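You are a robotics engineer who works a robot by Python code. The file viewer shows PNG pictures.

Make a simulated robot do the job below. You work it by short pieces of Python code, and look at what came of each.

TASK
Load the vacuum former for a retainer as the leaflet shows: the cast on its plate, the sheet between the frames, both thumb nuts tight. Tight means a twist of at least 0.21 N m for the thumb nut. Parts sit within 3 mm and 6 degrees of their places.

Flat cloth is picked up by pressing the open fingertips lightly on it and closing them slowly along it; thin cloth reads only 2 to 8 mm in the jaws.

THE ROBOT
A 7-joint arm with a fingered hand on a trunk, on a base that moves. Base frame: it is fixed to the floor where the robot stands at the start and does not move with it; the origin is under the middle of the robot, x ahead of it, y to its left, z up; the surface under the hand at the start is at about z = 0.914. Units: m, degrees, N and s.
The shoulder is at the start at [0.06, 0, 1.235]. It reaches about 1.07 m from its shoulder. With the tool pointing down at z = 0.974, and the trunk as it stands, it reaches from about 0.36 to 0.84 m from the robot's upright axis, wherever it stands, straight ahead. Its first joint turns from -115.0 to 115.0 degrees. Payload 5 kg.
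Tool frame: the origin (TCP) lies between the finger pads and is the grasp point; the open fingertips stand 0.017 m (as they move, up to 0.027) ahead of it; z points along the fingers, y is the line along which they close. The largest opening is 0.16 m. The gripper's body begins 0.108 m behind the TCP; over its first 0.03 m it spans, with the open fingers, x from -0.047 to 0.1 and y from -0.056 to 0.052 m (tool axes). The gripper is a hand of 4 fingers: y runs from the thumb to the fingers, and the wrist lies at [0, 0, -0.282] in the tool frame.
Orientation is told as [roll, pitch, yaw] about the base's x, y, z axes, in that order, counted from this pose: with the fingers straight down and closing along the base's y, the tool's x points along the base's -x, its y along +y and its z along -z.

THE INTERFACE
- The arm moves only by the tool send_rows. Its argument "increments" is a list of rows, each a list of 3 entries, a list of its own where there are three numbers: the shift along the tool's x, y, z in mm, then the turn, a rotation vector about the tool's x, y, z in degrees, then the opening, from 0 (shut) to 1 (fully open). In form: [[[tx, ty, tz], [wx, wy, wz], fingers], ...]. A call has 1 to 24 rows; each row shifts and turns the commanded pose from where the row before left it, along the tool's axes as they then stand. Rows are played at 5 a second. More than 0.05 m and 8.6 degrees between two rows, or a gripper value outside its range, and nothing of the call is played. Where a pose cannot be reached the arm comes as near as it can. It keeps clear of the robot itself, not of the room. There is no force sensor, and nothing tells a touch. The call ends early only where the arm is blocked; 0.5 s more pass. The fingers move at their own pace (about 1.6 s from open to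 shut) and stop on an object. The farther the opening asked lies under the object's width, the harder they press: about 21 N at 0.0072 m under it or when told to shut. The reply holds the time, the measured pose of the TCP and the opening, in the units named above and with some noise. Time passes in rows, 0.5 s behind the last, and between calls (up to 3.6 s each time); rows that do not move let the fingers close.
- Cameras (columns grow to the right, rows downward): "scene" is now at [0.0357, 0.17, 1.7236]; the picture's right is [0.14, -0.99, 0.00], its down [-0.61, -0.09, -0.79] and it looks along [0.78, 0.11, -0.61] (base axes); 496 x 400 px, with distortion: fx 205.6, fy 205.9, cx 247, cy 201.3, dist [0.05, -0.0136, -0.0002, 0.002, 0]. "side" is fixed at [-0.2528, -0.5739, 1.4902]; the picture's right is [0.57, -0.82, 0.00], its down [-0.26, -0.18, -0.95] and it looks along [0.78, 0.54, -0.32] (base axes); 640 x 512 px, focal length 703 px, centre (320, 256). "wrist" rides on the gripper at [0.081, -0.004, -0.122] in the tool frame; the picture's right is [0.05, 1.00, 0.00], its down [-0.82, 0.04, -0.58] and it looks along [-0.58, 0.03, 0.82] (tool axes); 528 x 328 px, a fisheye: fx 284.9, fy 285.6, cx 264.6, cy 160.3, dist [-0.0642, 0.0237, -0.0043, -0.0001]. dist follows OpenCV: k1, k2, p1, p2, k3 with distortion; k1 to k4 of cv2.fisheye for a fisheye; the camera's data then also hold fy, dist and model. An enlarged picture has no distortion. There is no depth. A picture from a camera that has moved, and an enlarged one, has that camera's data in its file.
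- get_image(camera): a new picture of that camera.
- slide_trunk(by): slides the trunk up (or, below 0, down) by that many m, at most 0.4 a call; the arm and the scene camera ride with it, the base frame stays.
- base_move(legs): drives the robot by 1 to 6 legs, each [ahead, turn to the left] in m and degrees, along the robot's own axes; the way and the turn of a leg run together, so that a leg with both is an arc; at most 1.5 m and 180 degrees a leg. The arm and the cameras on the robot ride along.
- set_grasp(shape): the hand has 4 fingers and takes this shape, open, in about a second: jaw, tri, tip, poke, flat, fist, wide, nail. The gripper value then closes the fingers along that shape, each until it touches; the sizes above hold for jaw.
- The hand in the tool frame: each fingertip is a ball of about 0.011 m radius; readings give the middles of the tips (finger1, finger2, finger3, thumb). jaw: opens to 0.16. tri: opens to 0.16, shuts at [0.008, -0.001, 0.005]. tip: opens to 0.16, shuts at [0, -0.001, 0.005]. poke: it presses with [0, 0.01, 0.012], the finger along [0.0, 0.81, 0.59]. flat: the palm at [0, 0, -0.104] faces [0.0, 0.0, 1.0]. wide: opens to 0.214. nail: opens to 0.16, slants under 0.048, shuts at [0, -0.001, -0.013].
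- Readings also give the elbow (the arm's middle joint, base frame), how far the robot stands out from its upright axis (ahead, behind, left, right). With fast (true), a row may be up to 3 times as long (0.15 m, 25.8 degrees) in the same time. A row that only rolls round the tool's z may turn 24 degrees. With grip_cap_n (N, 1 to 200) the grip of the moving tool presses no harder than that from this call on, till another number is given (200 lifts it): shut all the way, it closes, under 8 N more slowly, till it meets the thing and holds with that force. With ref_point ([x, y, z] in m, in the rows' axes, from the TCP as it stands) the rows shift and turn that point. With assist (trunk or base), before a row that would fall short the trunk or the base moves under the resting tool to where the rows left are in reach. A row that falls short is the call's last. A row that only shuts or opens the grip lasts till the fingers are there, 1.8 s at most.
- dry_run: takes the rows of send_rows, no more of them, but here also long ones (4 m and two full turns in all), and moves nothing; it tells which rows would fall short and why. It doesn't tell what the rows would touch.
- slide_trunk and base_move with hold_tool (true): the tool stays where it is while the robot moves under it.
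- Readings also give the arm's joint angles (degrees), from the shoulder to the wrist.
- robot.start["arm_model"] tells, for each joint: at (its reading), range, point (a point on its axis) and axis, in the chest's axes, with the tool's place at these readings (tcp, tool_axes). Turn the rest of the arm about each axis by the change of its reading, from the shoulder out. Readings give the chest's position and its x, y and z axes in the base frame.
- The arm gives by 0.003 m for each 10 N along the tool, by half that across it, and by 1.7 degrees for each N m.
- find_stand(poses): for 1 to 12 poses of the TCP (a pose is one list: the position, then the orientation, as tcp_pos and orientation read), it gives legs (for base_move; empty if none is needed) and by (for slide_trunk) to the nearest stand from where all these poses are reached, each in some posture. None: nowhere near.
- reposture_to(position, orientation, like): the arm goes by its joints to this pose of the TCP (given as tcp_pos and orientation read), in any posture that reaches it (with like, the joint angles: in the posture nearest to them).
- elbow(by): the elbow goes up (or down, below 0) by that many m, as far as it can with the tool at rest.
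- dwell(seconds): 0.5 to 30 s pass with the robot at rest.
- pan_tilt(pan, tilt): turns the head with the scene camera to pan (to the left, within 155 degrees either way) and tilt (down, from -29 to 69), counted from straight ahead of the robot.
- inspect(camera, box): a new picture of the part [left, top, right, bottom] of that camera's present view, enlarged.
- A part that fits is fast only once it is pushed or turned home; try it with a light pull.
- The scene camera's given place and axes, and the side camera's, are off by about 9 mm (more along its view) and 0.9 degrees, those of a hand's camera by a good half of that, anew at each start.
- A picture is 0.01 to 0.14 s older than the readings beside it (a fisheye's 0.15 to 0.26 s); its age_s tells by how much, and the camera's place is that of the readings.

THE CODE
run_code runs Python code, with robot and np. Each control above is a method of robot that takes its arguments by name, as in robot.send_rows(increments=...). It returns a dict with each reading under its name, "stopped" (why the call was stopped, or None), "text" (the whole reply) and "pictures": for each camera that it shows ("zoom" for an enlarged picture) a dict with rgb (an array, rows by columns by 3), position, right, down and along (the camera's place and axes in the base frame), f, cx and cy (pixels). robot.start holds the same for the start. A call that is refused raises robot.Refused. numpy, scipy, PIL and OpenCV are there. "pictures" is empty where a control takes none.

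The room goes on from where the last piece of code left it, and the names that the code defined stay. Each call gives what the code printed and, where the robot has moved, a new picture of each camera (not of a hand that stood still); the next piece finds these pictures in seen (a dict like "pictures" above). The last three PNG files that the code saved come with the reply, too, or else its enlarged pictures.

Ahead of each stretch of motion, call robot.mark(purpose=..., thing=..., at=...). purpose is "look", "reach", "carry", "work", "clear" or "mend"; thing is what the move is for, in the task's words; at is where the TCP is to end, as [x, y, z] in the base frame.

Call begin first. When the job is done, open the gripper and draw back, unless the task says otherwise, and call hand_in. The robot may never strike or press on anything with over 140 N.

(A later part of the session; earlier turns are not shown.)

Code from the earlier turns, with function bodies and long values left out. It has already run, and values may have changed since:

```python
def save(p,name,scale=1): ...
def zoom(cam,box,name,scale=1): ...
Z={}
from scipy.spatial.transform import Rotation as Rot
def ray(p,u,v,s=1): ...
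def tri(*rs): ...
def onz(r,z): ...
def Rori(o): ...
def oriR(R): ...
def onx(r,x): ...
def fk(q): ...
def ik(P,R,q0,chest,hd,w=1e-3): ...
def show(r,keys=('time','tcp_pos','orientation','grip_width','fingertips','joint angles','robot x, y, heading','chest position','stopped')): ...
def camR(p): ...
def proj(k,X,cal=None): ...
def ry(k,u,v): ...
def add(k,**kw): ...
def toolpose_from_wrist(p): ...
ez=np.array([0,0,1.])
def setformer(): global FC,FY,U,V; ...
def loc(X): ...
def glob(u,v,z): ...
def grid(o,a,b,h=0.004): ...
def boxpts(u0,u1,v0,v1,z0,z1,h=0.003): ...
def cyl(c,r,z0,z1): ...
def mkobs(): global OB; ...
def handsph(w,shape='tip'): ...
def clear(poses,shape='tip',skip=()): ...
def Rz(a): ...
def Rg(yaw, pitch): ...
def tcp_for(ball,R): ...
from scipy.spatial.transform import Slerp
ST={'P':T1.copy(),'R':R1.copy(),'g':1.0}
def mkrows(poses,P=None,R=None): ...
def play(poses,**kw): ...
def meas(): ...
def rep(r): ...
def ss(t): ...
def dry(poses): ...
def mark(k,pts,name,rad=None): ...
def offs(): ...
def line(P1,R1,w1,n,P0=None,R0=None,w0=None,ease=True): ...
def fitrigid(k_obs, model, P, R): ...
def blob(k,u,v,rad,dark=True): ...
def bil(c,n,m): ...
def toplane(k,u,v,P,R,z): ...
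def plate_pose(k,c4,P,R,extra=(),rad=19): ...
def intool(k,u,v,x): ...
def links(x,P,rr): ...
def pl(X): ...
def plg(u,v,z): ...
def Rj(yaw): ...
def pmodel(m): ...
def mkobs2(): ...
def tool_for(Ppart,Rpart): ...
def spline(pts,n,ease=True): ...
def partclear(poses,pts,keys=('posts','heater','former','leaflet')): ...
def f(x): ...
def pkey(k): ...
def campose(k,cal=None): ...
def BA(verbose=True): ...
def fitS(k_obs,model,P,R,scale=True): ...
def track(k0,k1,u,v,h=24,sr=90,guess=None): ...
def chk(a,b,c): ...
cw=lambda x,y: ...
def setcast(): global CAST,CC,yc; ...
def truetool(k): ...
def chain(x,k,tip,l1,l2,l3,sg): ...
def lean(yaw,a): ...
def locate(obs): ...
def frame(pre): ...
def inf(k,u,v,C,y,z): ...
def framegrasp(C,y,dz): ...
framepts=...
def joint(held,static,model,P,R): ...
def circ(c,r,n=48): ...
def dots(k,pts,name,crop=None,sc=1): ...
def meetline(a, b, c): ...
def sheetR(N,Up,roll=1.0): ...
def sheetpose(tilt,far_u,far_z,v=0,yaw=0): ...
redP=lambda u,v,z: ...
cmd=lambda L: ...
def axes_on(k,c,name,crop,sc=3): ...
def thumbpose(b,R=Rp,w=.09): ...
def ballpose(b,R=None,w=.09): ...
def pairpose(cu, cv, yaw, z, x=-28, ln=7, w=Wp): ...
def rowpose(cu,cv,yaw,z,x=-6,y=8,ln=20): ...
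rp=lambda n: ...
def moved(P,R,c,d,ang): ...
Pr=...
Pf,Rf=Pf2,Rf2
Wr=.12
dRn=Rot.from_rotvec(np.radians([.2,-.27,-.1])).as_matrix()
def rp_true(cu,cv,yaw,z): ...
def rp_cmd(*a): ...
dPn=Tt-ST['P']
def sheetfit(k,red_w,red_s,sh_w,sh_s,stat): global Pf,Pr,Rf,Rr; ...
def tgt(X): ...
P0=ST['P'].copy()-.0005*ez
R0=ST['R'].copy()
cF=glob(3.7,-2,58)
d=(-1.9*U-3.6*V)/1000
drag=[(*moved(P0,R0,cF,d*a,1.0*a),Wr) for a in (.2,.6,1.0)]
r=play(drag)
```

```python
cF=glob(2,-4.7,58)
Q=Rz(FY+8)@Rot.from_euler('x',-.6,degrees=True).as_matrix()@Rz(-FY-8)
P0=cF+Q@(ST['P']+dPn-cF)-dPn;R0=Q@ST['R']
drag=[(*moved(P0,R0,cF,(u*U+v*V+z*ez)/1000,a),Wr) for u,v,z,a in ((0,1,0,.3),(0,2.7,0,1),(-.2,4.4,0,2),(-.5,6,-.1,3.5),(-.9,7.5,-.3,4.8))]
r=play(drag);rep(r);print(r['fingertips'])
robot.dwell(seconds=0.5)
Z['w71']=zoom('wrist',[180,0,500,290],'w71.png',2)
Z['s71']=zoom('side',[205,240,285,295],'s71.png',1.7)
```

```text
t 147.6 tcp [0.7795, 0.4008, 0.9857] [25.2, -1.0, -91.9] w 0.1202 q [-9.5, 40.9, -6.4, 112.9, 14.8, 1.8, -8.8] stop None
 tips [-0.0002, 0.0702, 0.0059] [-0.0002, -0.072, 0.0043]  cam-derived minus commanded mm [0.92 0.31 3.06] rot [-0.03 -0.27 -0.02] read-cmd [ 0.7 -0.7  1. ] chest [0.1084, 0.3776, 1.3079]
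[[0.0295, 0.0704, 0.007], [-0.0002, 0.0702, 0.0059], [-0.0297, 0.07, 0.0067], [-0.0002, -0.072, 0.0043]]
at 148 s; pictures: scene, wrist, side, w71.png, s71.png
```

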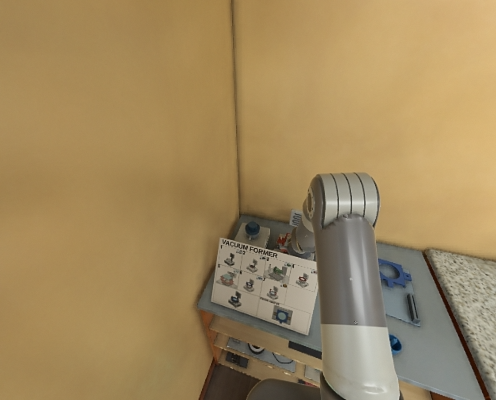

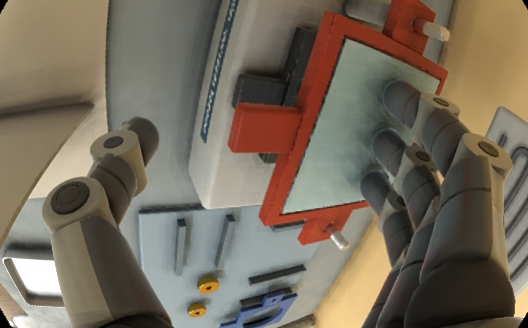

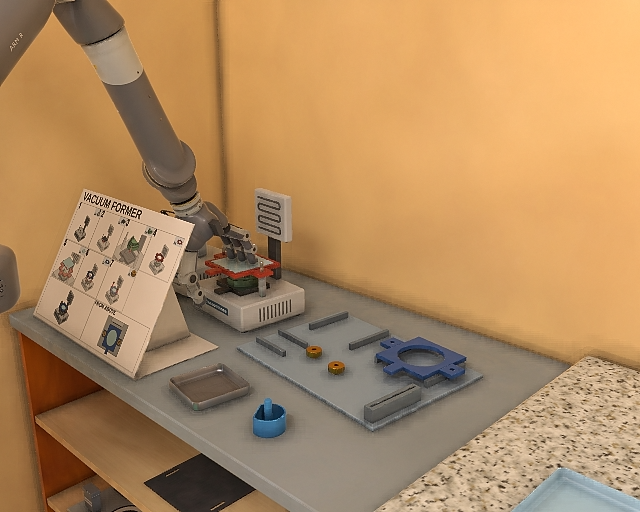

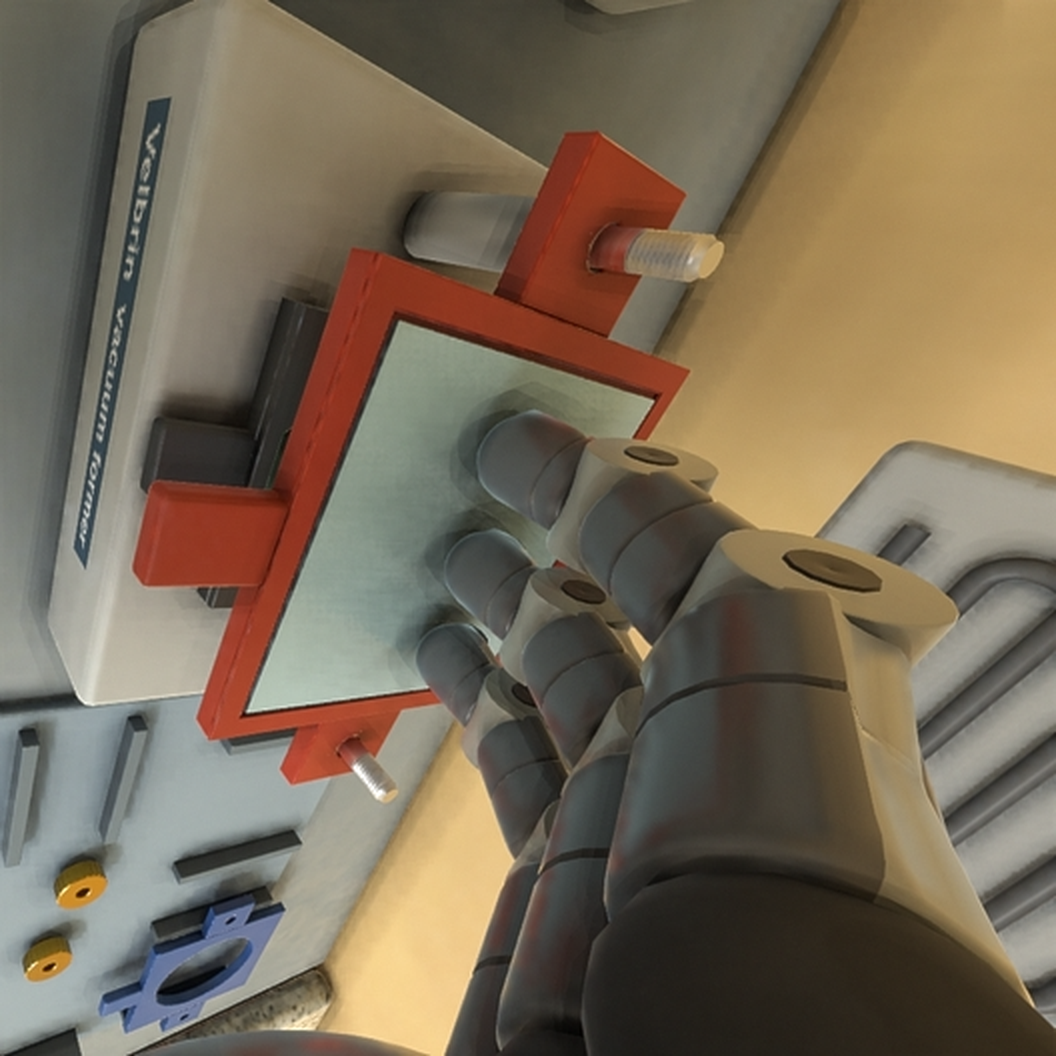

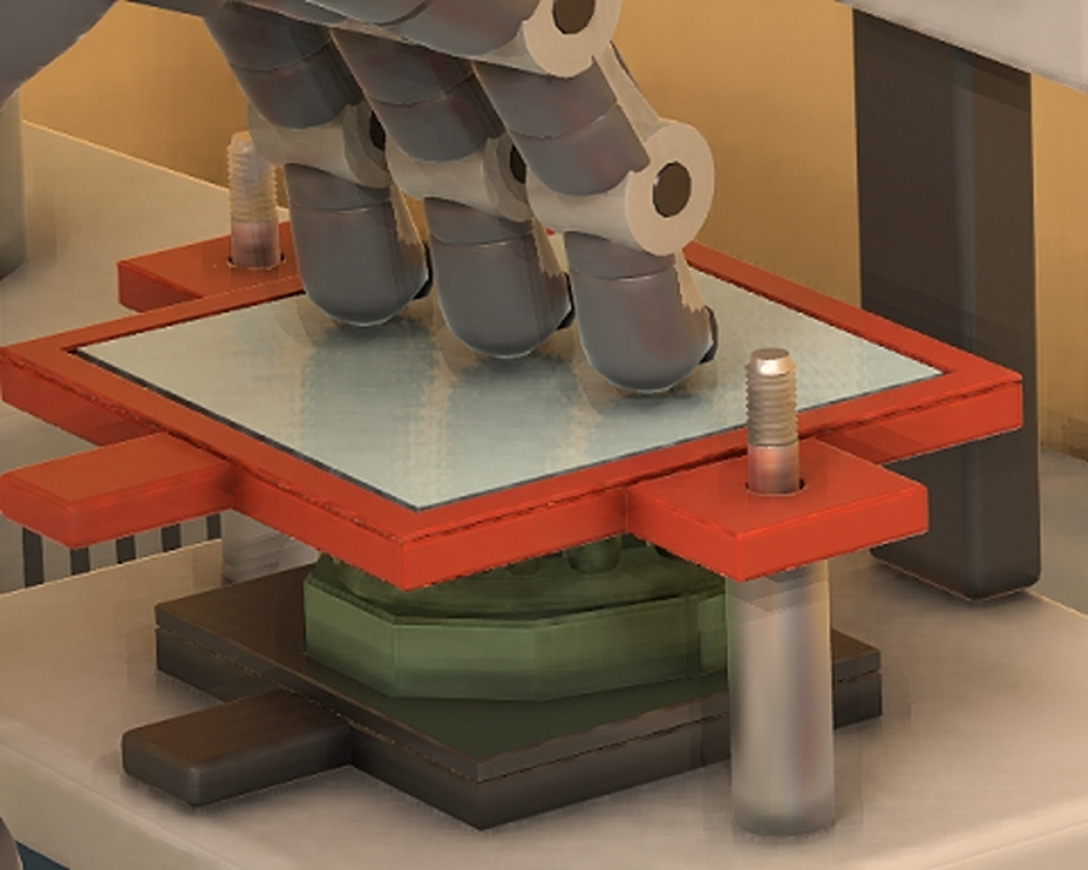

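```python
Z['s71b']=zoom('side',[135,255,215,355],'s71b.png',1.7)
a=Z['s62']['rgb'].astype(float);b=Z['s71b']['rgb'].astype(float)
for nm,(u,v) in dict(foot=(681,706),basecorner=(928,803),box=(324,638)).items(): print(nm,np.round(track('s62','s71b',u,v,h=20,sr=12),2))
def onv(k,u,v,vv):
    o,d=ry(k,u,v);lo_,ld=loc(o),np.array([d@U,d@V,d[2]]);return lo_+ld*(vv-lo_[1])/ld[1]
print('ridge',onv('s62',681,706,-39),onv('s62',517,255,-43))
Pn,Rn=ST['P']+dPn,dRn@ST['R']
print([loc(Pn+Rn@np.array(x)).round(0) for x in ([0,-.0725,.003],[0,-.085,-.02],[0,-.078,-.06],[0,.071,.006])])
BC,yb=frame('blu');print(BC,yb)
Pg,Rgr=framegrasp(BC,yb,-.0028);print(Pg,oriR(Rgr),loc(Pg))
Pb=Pg+.032*ez
pts,t=spline([Pn,Pn+.012*ez+.002*U,glob(-48,-22,100),glob(-36,-110,120),glob(-10,-300,85),Pb+.025*ez+.02*V,Pb],22,ease=1)
tt=np.arange(1,23)/22
sl=Slerp([0,1],Rot.from_matrix([Rn,Rgr]))
poses=[(p,sl(ss((a-.03)/.42)).as_matrix(),Wr+(.055-Wr)*ss((a-.1)/.5)) for p,a in zip(pts,tt)]
for P,R,w in poses[:10]: print([loc(P+R@np.array([x,w/2+.011,.0062])).round(0).tolist() for x in (-.03,.03)],loc(P+R@np.array([0,-w/2-.013,.004])).round(0),loc(P+R@np.array([0,-.074,-.06])).round(0))
print(clear(poses,'jaw',skip=('sheet',)));print(max(np.linalg.norm(r_[0]) for r_ in mkrows(poses,Pn,Rn)),max(np.linalg.norm(r_[1]) for r_ in mkrows(poses,Pn,Rn)))
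```

```text
foot [681.02 706.01   1.  ]
basecorner [927.99 803.01   1.  ]
box [323.99 638.     1.  ]
ridge [-158.5201  -39.      -59.0306] [-194.5174  -43.       64.6399]
[array([-127.,  -29.,    9.]), array([-147.,  -33.,   25.]), array([-158.,  -35.,   64.]), array([ 1.,  2., 67.])]
[ 0.8226 -0.0517  0.9121] -15.211068802209795
[ 0.7795 -0.0535  0.9143] [  1.5      0.     -87.7111] [  54.3946 -454.0422  -30.075 ]
[[10.0, -27.0, 78.0], [-4.0, 31.0, 77.0]] [-125.  -29.   19.] [-152.  -34.   76.]
[[14.0, -28.0, 92.0], [0.0, 31.0, 91.0]] [-122.  -30.   36.] [-148.  -35.   94.]
[[21.0, -30.0, 108.0], [7.0, 29.0, 108.0]] [-116.  -33.   58.] [-140.  -39.  117.]
[[25.0, -36.0, 117.0], [10.0, 22.0, 117.0]] [-111.  -41.   76.] [-134.  -46.  136.]
[[26.0, -53.0, 120.0], [10.0, 5.0, 120.0]] [-107.  -58.   89.] [-128.  -63.  150.]
[[27.0, -82.0, 122.0], [10.0, -24.0, 121.0]] [-101.  -87.  101.] [-122.  -92.  162.]
[[27.0, -114.0, 121.0], [10.0, -57.0, 121.0]] [ -94. -119.  109.] [-115. -125.  170.]
[[27.0, -145.0, 117.0], [9.0, -87.0, 117.0]] [ -86. -148.  111.] [-108. -154.  174.]
[[26.0, -177.0, 112.0], [8.0, -119.0, 112.0]] [ -79. -178.  110.] [-103. -185.  173.]
[[25.0, -209.0, 106.0], [7.0, -152.0, 106.0]] [ -72. -208.  106.] [ -99. -217.  169.]
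{'leaflet': (np.float64(2.0), 0, (0, -73, -60)), 'heater': (np.float64(35.5), 4, (-30, 70, -16)), 'posts': (np.float64(28.2), 0, (30, 70, 6)), 'former': (np.float64(40.3), 0, (0, -72, 4)), 'red': (np.float64(10.5), 0, (30, 70, 6))}
32.926437538853186 3.8634811983494886
at 148 s; pictures: s71b.png
```

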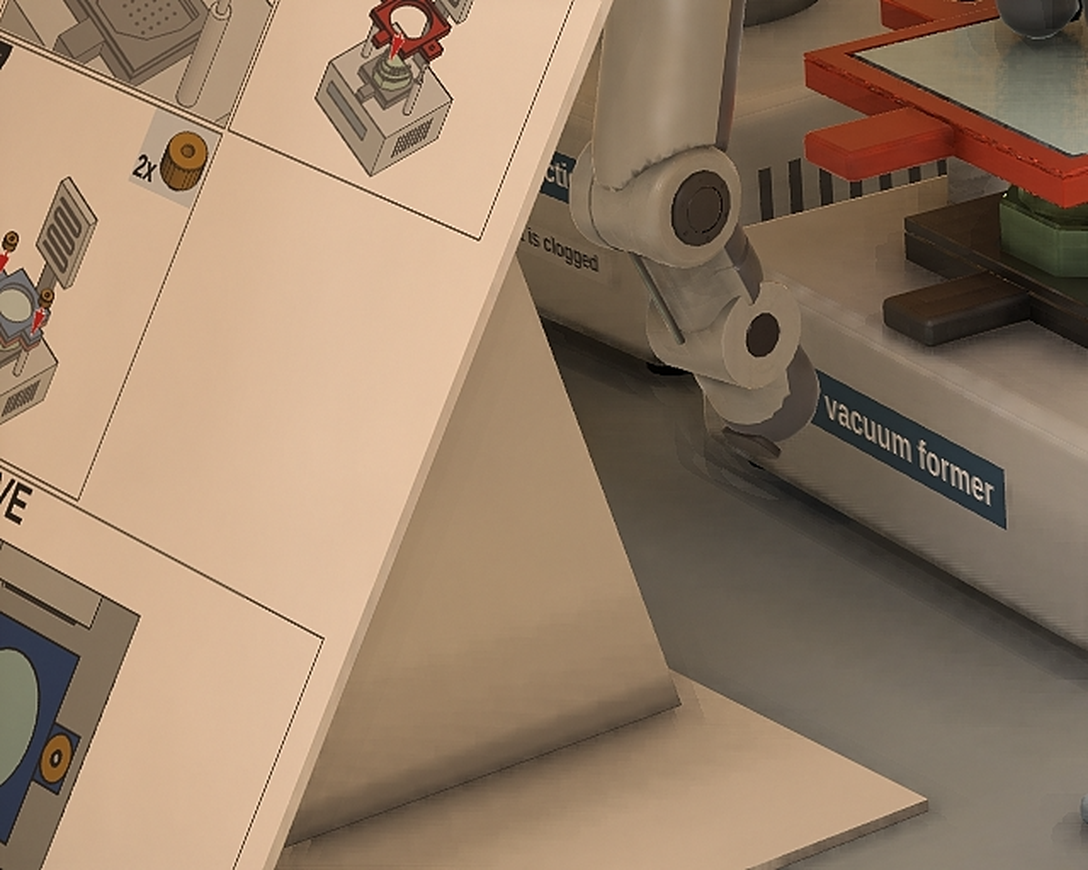

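```python
poses=[(Pn+.004*ez,Rn,Wr)]+poses
dPb=np.array([.0008,.0005,.0008])
al=np.linspace(0,1,len(poses))
cm=[(P-(dPn+(dPb-dPn)*a),Rot.from_rotvec(Rot.from_matrix(dRn).as_rotvec()*(1-a)).as_matrix().T@R,w) for (P,R,w),a in zip(poses,al)]
robot.mark(purpose='clear',thing='sheet',at=cm[3][0].round(4).tolist())
robot.mark(purpose='reach',thing='blue frame',at=Pg.round(4).tolist())
r=play(cm);rep(r);print(r['fingertips'],r['elbow'])
robot.dwell(seconds=0.5)
Z['w72']=zoom('wrist',[130,0,480,300],'w72.png',2)
Z['s72']=zoom('side',[370,315,475,395],'s72.png',1.7)
Z['s72b']=zoom('side',[205,240,285,295],'s72b.png',1.7)
```

```text
t 153.1 tcp [0.7787, -0.0535, 0.9458] [1.5, 0.1, -87.7] w 0.054 q [31.2, 72.6, -9.8, 47.7, -7.1, 69.6, -62.1] stop None
 tips [-0.0006, 0.0381, 0.006] [-0.0001, -0.0394, 0.0042]  cam-derived minus commanded mm [-0.89  0.88  0.9 ] rot [ 0.07 -0.08  0.04] read-cmd [-0.   0.5  0.3] chest [0.1085, 0.3774, 1.3075]
[[0.0301, 0.0377, 0.0069], [-0.0006, 0.0381, 0.006], [-0.0303, 0.0384, 0.0061], [-0.0001, -0.0394, 0.0042]] [0.4899, 0.1688, 1.3866]
at 154 s; pictures: scene, wrist, side, w72.png, s72.png, s72b.png
```

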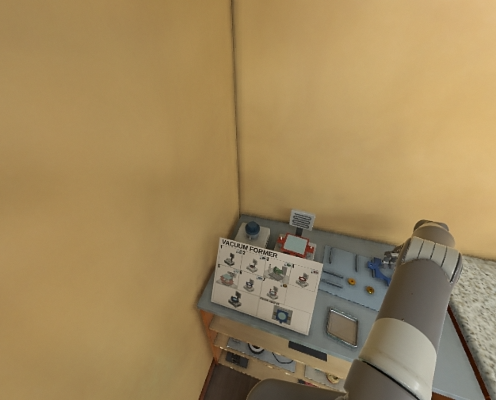

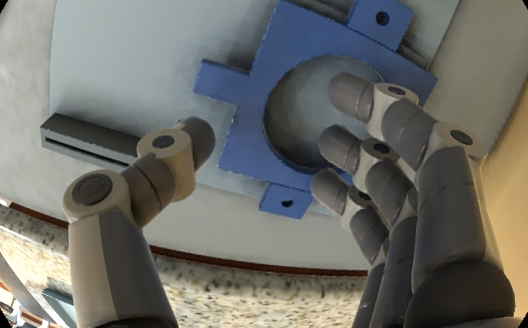

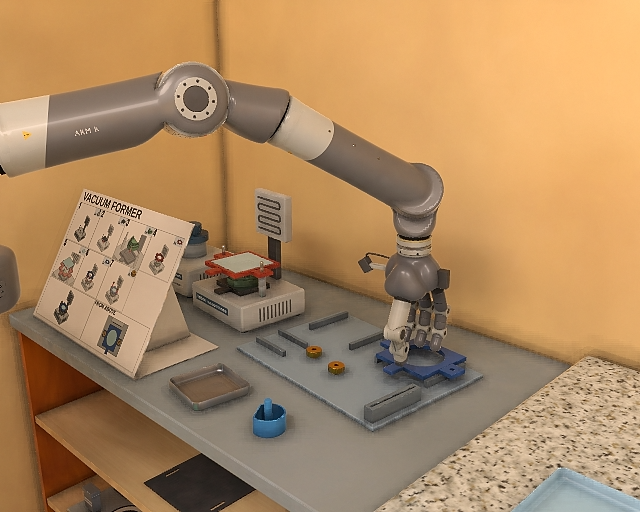

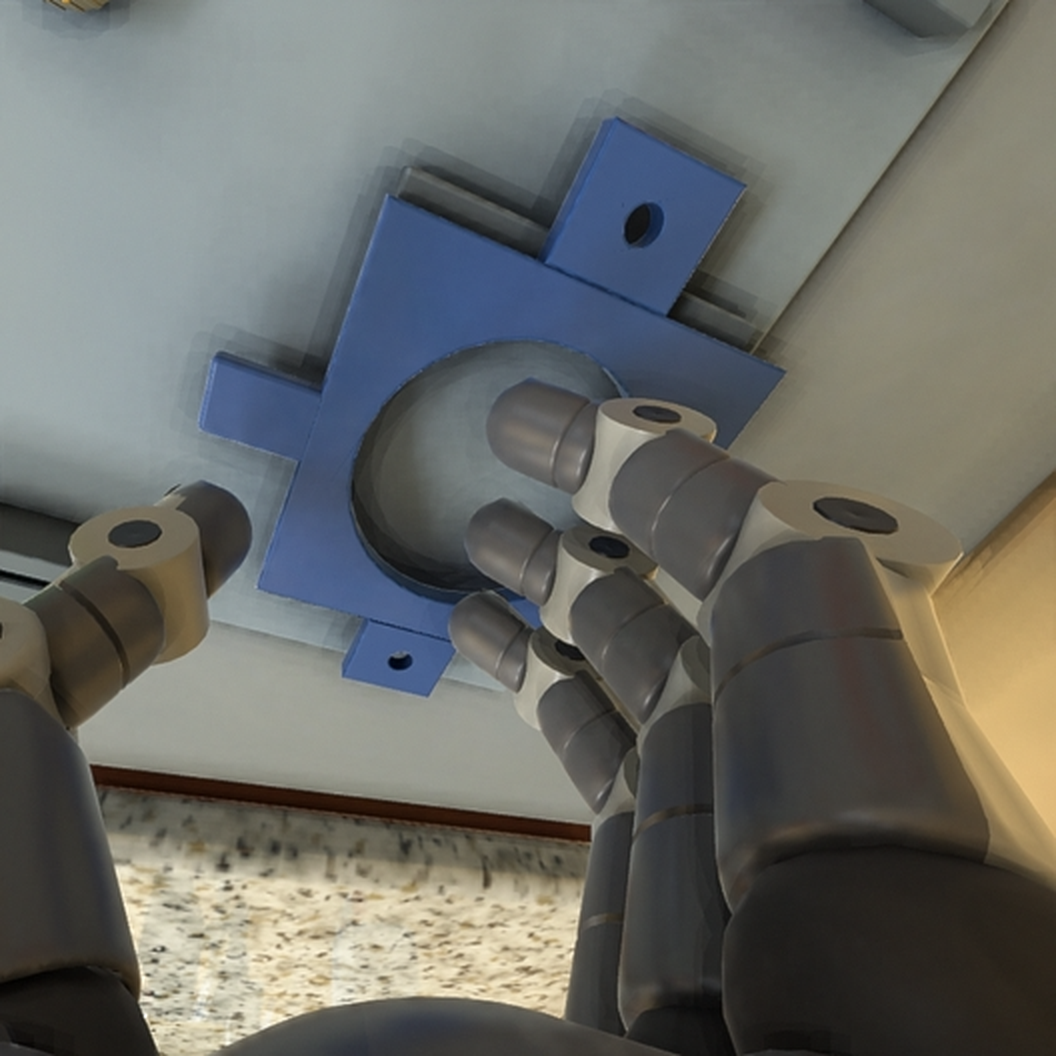

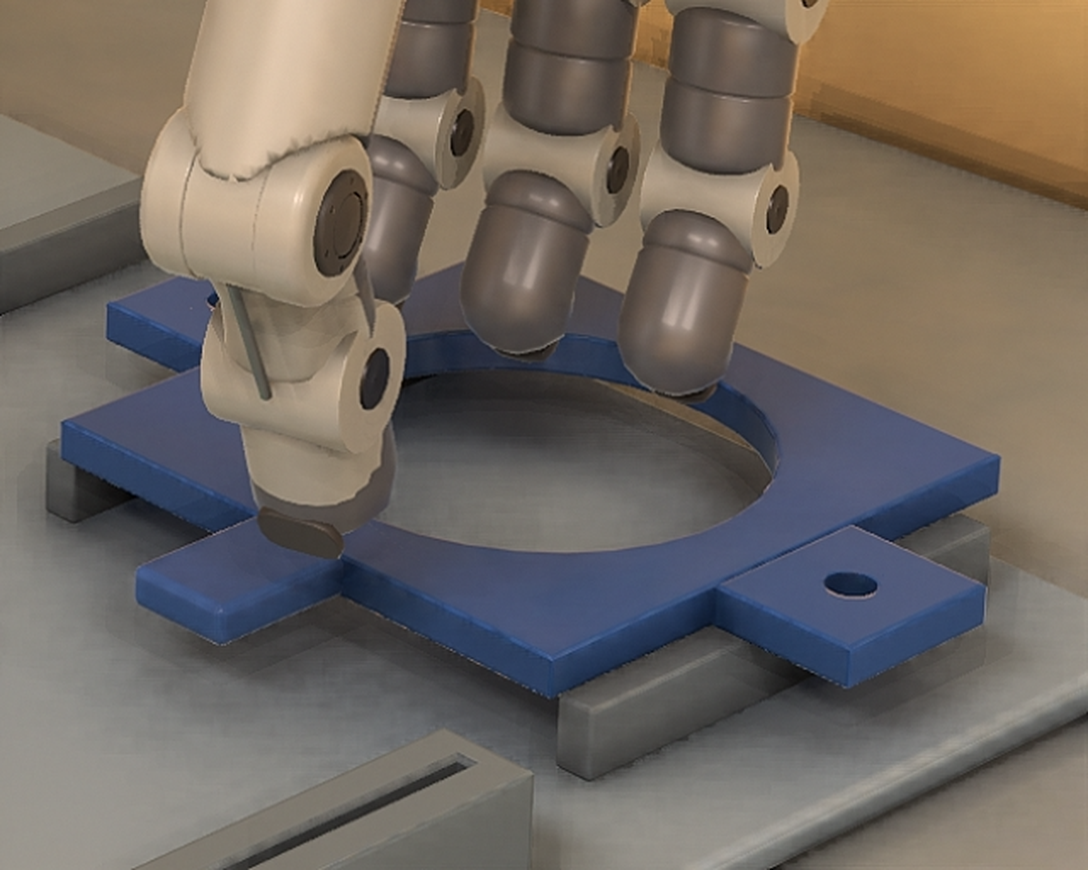

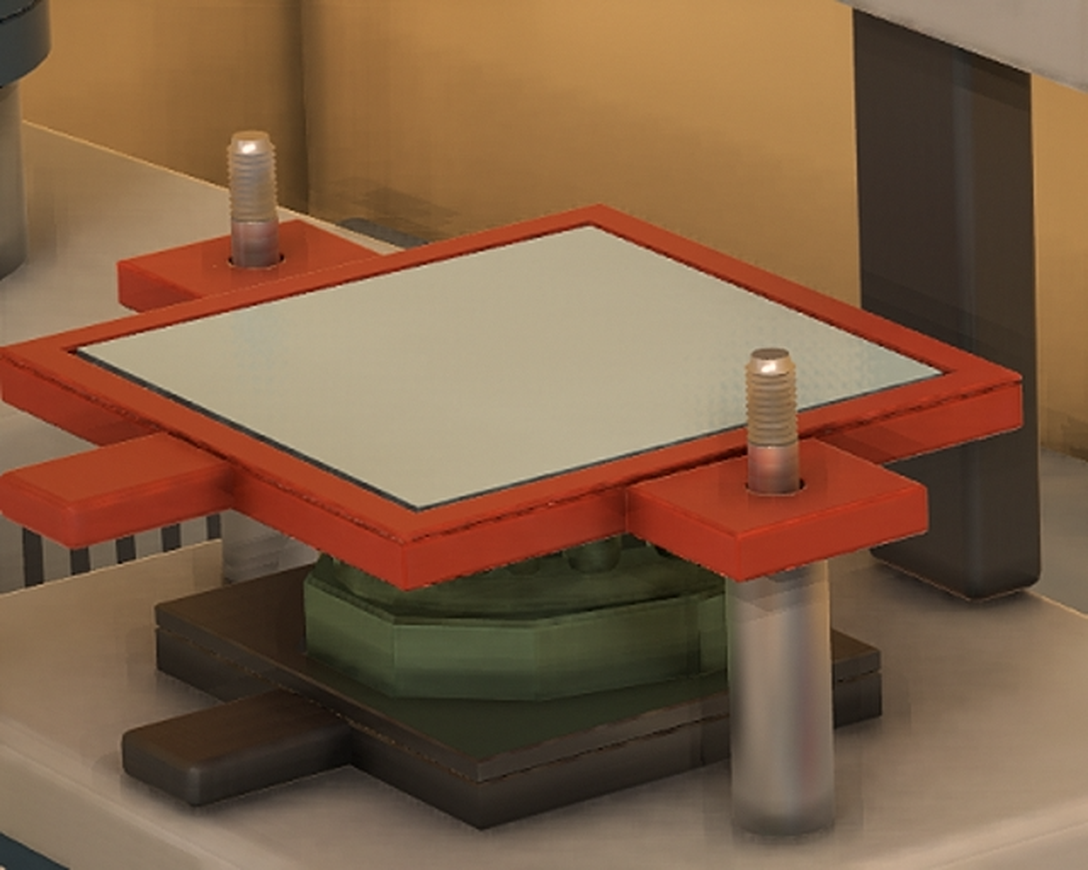

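```python
BL={'HL':(0,73.95,0),'HR':(0,-73.95,0),'NL':(-58.75,58.75,0),'NR':(-58.75,-58.75,0),'FL':(58.75,58.75,0),'FR':(58.75,-58.75,0)}
locate([('w72','bluNL',388,195),('w72','bluFL',785,371),('w72','bluNR',258,587),('w72','bluHL',644,225),('w72','bluHR',400,660)])
Pbl,Rbl,sc_,res=fitS([('w72','NL',388,195),('w72','FL',785,371),('w72','NR',258,587),('w72','HL',644,225),('w72','HR',400,660),('s72','NL',62,421),('s72','NR',551,659),('s72','FR',1000,456),('s72','HR',850,584)],BL,BC,Rz(yb),scale=False)
print(res.round(1),Pbl-BC,Rot.from_matrix(Rbl).as_euler('xyz',degrees=True))
Tt,Rt=truetool('w72');dP=Tt-ST['P'];dR=Rt@ST['R'].T;print('dP',dP*1000,Rot.from_matrix(dR).as_rotvec(degrees=True))
B4=[Tt+Rt@np.array(f) for f in r['fingertips']]
for b in B4: print((Rbl.T@(b-Pbl)*1000).round(1))
mark('s72',B4,'a.png',rad=.0106)
```

```text
locate [ 1.9 -1.6 -0.9 -2.8 -1.3  2.5] [ 1.  -0.9  0.1  0.4 -0.4  0.2 -1.2  0.1  0.7  0.3]
[ 1.2  0.6  1.2 -0.1 -1.   1.1 -1.3  0.   0.7 -0.5 -0.5  0.3 -0.5 -0.7  0.  -0.4  0.1  1.3 -0. ] [ 0.0001  0.0001 -0.0003] [ -0.086    0.0108 -15.2824]
dP [0.8046 2.7261 0.9766] [-0.1246 -0.1283 -0.1361]
[-14.6  29.   28.8]
[-5.1 -0.1 29.7]
[  4.1 -28.4  29.7]
[-79.2 -22.9  29.3]
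at 154 s; pictures: a.png
```

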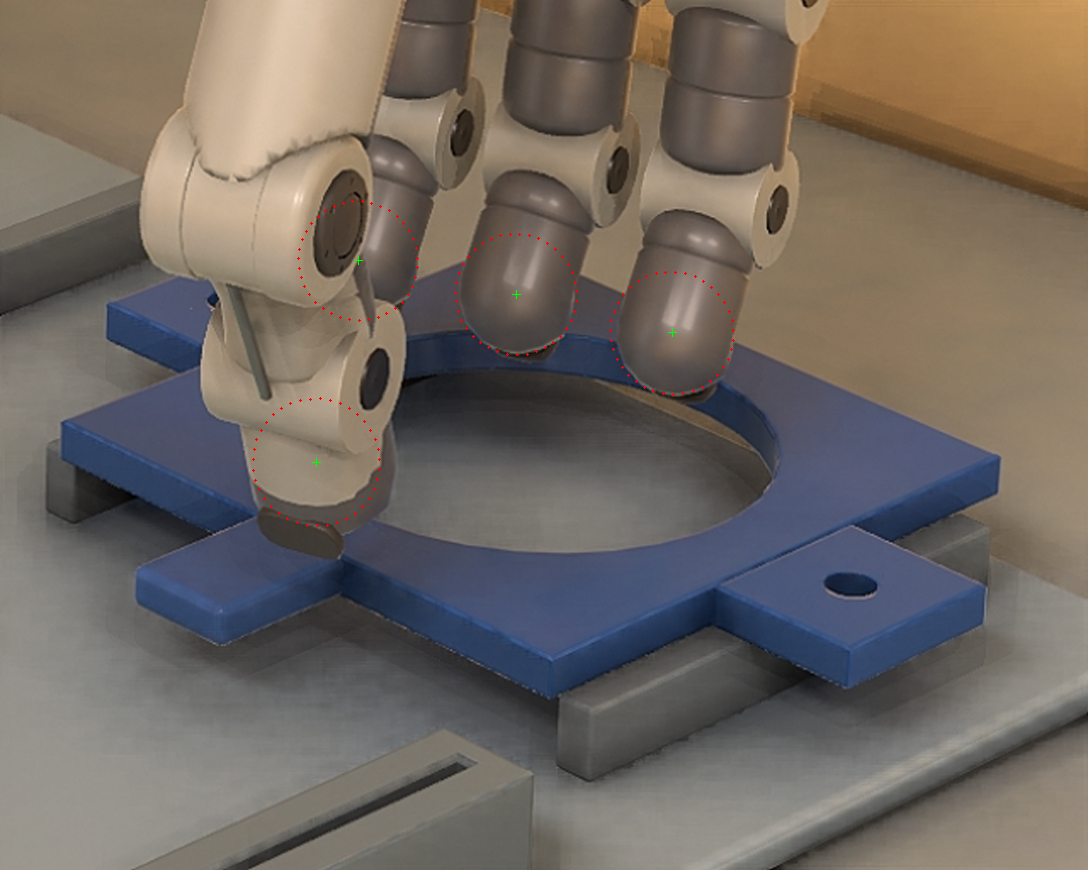

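```python
Pg,Rgr=framegrasp(Pbl,-15.28,-.0030)
dPu=dP-np.array([0,.0004,0])
Pc,Rc=Pg-dPu,dR.T@Rgr
dn=line(Pc,Rc,.055,5)
dn=[(np.r_[Pc[:2]+(p[:2]-Pc[:2])*(1-min(1,(i+1)/2)),p[2]],R,w) for i,(p,R,w) in enumerate(dn)]
r=play(dn+[(Pc,Rc,.024),(Pc,Rc,.024)]);rep(r);print(r['fingertips'])
robot.dwell(seconds=0.5)
Z['w73']=zoom('wrist',[130,0,480,300],'w73.png',2)
Z['s73']=zoom('side',[370,315,475,395],'s73.png',1.7)
```

```text
t 156.1 tcp [0.7784, -0.0558, 0.9121] [1.6, 0.0, -87.7] w 0.031 q [31.7, 76.3, -9.4, 45.0, -6.6, 68.1, -61.5] stop None
 tips [-0.0002, 0.0203, 0.005] [0.0003, -0.0263, 0.0034]  cam-derived minus commanded mm [ 0.49 -0.57  0.48] rot [-0.05 -0.35 -0.17] read-cmd [-0.4 -0.2 -0.7] chest [0.1087, 0.3772, 1.3075]
[[0.0299, 0.0266, 0.0061], [-0.0002, 0.0203, 0.005], [-0.0298, 0.0271, 0.006], [0.0003, -0.0263, 0.0034]]
at 157 s; pictures: scene, wrist, side, w73.png, s73.png
```

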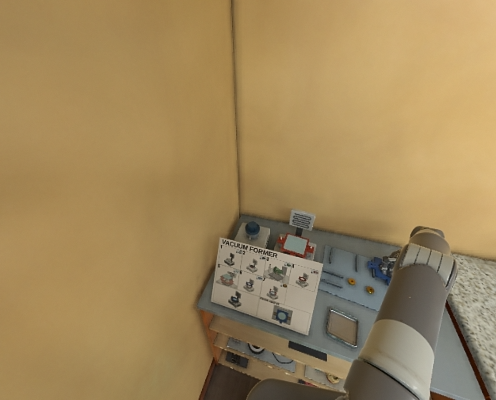

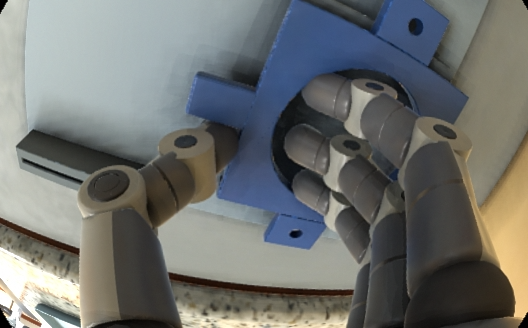

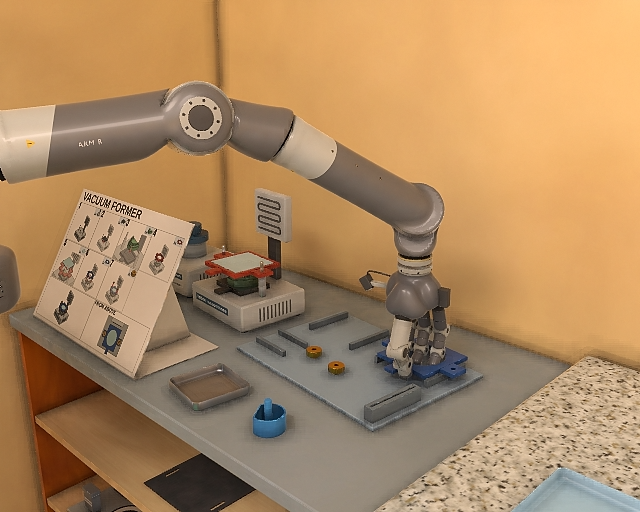

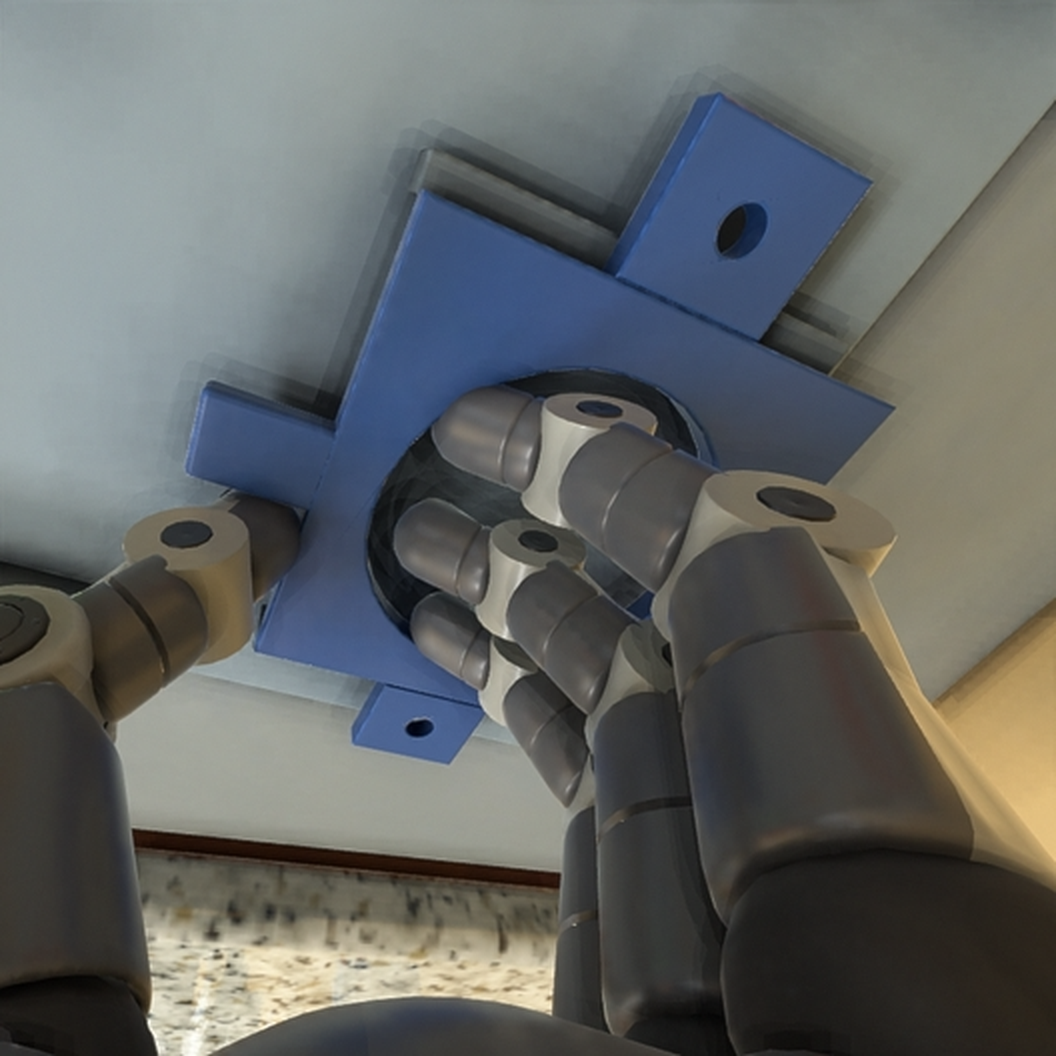

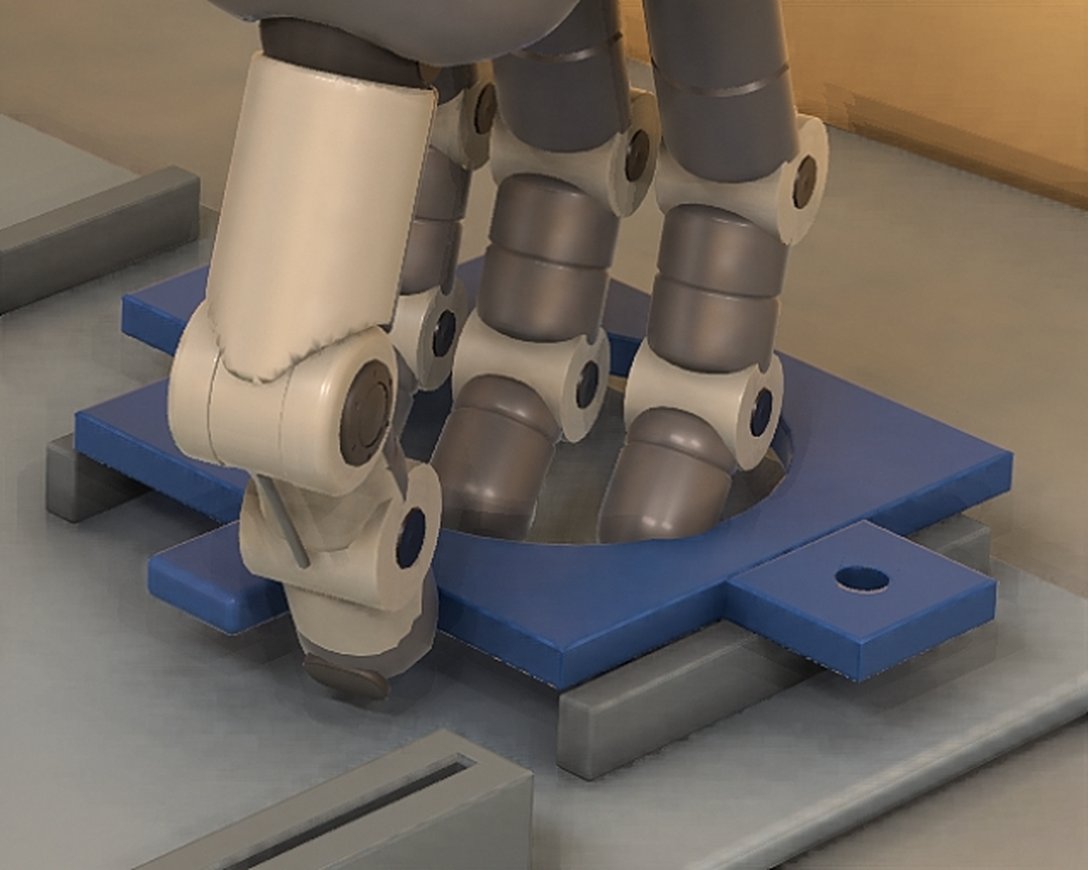

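```python
robot.mark(purpose='carry',thing='blue frame',at=(glob(-45,-13,74)).round(4).tolist())
r=play(line(ST['P']+.045*ez+.004*V,ST['R'],.024,5));rep(r);print(r['fingertips'])
robot.dwell(seconds=0.5)
Z['w74']=zoom('wrist',[130,0,480,300],'w74.png',2)
Z['s74']=zoom('side',[370,295,475,375],'s74.png',1.7)
```

```text
t 158.1 tcp [0.7815, -0.0523, 0.9561] [1.4, 0.5, -87.8] w 0.0287 q [31.0, 72.1, -9.8, 46.7, -8.0, 71.9, -62.4] stop None
 tips [0.0005, 0.019, 0.0046] [-0.0003, -0.0267, 0.0035]  cam-derived minus commanded mm [2.64 0.76 0.09] rot [ 0.31  0.13 -0.08] read-cmd [ 1.7 -0.5 -1.7] chest [0.1076, 0.3789, 1.3072]
[[0.0302, 0.0247, 0.0057], [0.0005, 0.019, 0.0046], [-0.0302, 0.0274, 0.0077], [-0.0003, -0.0267, 0.0035]]
at 159 s; pictures: scene, wrist, side, w74.png, s74.png
```

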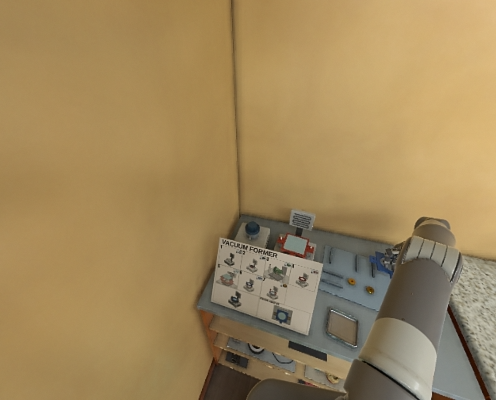

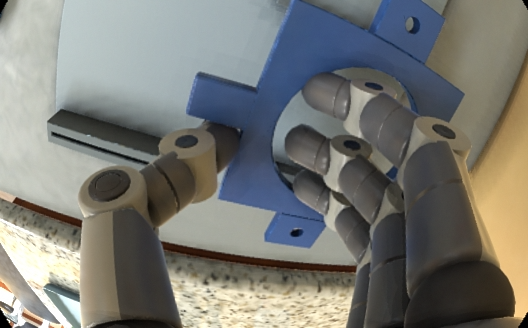

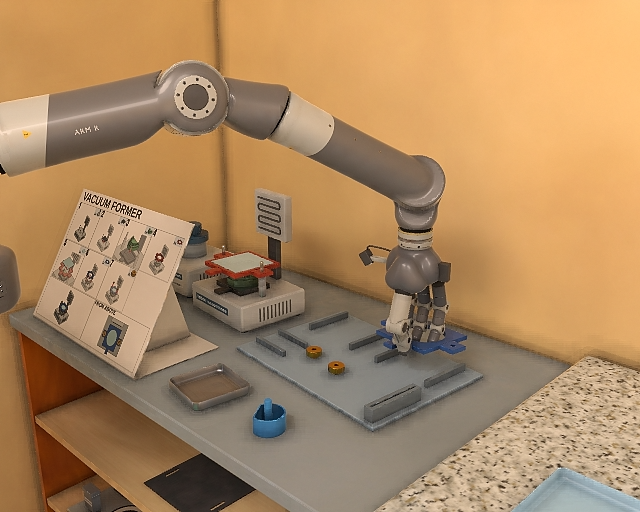

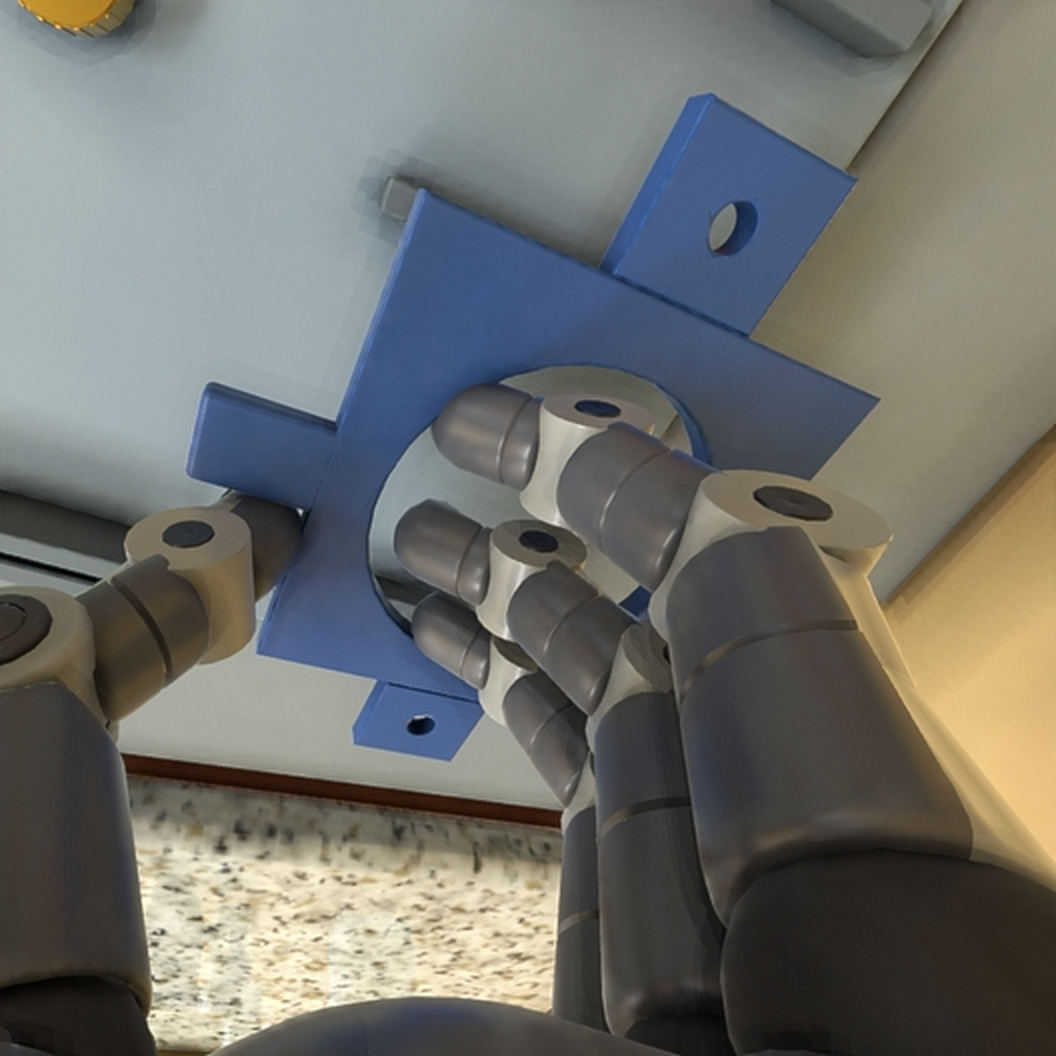

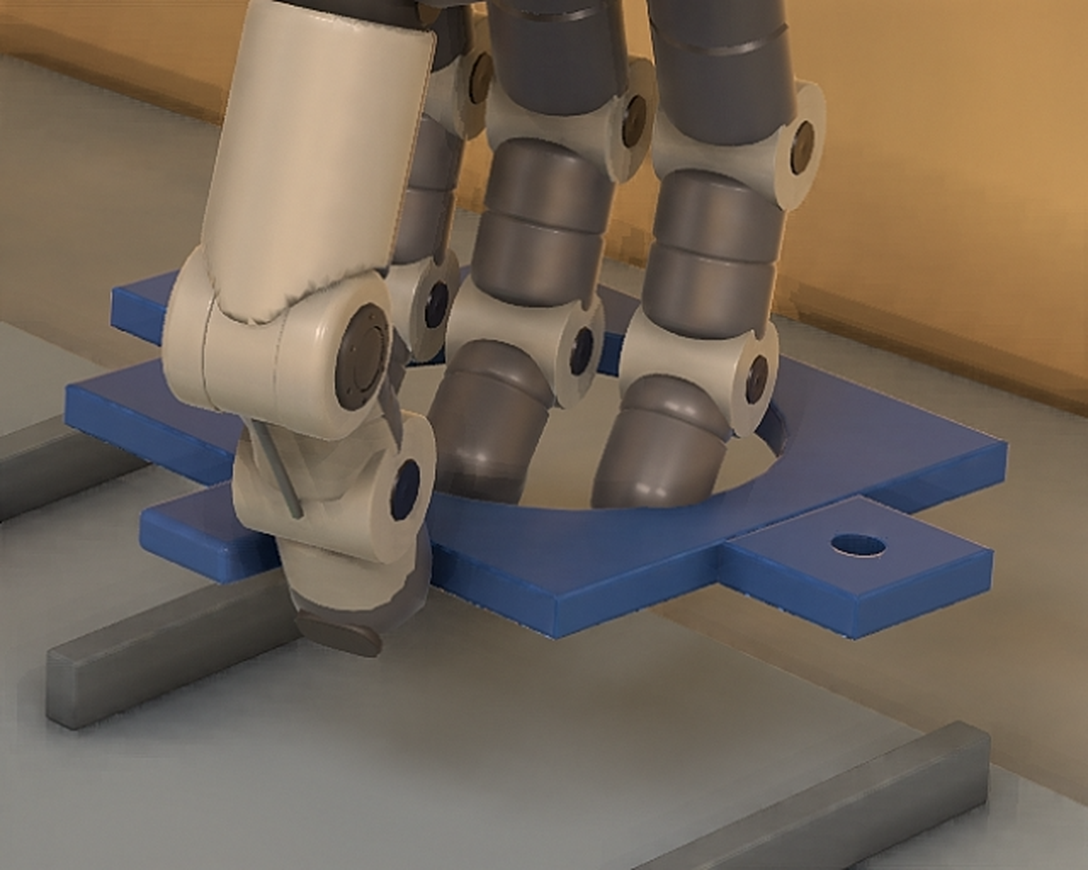

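```python
Pb_,Rb_=joint([('w74','NL',423,189),('w74','FL',880,400),('w74','NR',257,652),('w74','HL',733,228),('w74','HR',421,725),('s74','NL',66,386),('s74','NR',555,599),('s74','FR',1007,441),('s74','HR',858,544)],[],BL,Pbl+.045*ez,Rbl)
Tt,Rt=truetool('w74');INH=(Rt.T@(Pb_-Tt),Rt.T@Rb_);print('dP',(Tt-ST['P'])*1000,Rot.from_matrix(Rt@ST['R'].T).as_rotvec(degrees=True))
for f in r['fingertips']: print((Rb_.T@(Tt+Rt@np.array(f)-Pb_)*1000).round(1))
Ph,Rh=tool_for(glob(0,0,92),Rz(FY));print(loc(Ph),oriR(Rh))
Pn,Rn=Tt,Rt
pts,t=spline([Pn,glob(15,-400,60),glob(-40,-260,112),glob(-52,-130,124),Ph+.018*ez-.025*V-.004*U,Ph],20,ease=1)
sl=Slerp([0,1],Rot.from_matrix([Rn,Rh]))
poses=[(p,sl(a).as_matrix(),.024) for p,a in zip(pts,t)]
print(clear(poses,'jaw',skip=('sheet',)));print(partclear(poses,framepts))
for P,R,w in poses[9:]: print(loc(P).round(0))
```

```text
res [('w74', 'NL', [3.5, 0.4]), ('w74', 'FL', [0.3, -0.7]), ('w74', 'NR', [-1.2, 1.0]), ('w74', 'HL', [-0.9, -0.3]), ('w74', 'HR', [-0.5, -0.4]), ('s74', 'NL', [-0.5, -0.1]), ('s74', 'NR', [0.8, -0.1]), ('s74', 'FR', [0.7, -1.0]), ('s74', 'HR', [-1.0, 1.3])]
part [ 100.37 -435.72    9.58] [-0.89  2.73 -0.45] cam corr [ 0.4 -0.9 -0.9 -0.  -2.2 -0.7]
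dP [2.5352 2.0663 0.1723] [ 0.3086  0.2811 -0.1057]
[-29.7  22.1  -2. ]
[-26.1  -7.9  -1.5]
[ -8.5 -34.5  -4.3]
[-69.3 -22.7  -3.6]
[-44.2573 -14.3384  93.7291] [  3.9791   0.4583 -87.298 ]
{'leaflet': (np.float64(53.6), 14, (0, -54, -54)), 'heater': (np.float64(46.3), 19, (-30, 52, -54)), 'posts': (np.float64(23.9), 17, (-30, 22, 6)), 'former': (np.float64(76.6), 19, (0, -24, 4)), 'red': (np.float64(22.1), 19, (0, -24, 4))}
{'posts': (np.float64(7.0), 19), 'heater': (np.float64(16.6), 17), 'former': (np.float64(84.0), 19), 'leaflet': (np.float64(100.9), 14)}
[ -42. -253.  113.]
[ -47. -221.  117.]
[ -50. -189.  121.]
[ -51. -158.  123.]
[ -52. -128.  124.]
[ -52. -100.  123.]
[-51. -74. 119.]
[-50. -52. 115.]
[-48. -35. 110.]
[-46. -23. 101.]
[-44. -14.  94.]
at 159 s; pictures: none, as the robot has not moved
```

```python
robot.dwell(seconds=1.5)
Z['w75']=zoom('wrist',[130,0,480,300],'w75.png',2)
Z['s75']=zoom('side',[370,295,475,375],'s75.png',1.7)
for k0,k1,ptsx in (('w74','w75',[(423,189),(880,400),(733,228),(421,725),(596,408)]),('s74','s75',[(66,386),(555,599),(1007,441),(858,544),(757,377)])):
    for u,v in ptsx: a=track(k0,k1,u,v,h=20,sr=16);print(k0,(u,v),round(a[0]-u,2),round(a[1]-v,2),round(a[2],2))
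import os
for f in ('w75.png','s75.png'): os.remove(f)
```

```text
w74 (423, 189) -1.52 -0.27 0.98
w74 (880, 400) -3.19 -1.87 0.99
w74 (733, 228) -1.74 -1.02 0.99
w74 (421, 725) -0.68 -0.84 0.95
w74 (596, 408) -1.34 -0.01 1.0
s74 (66, 386) -1.08 -1.82 0.99
s74 (555, 599) 0.15 -0.06 0.91
s74 (1007, 441) -1.25 1.84 0.98
s74 (858, 544) 0.4 1.34 0.98
s74 (757, 377) -0.4 -0.15 0.98
at 160 s; pictures: scene, wrist, side, 445_zoom.png, 446_zoom.png
```

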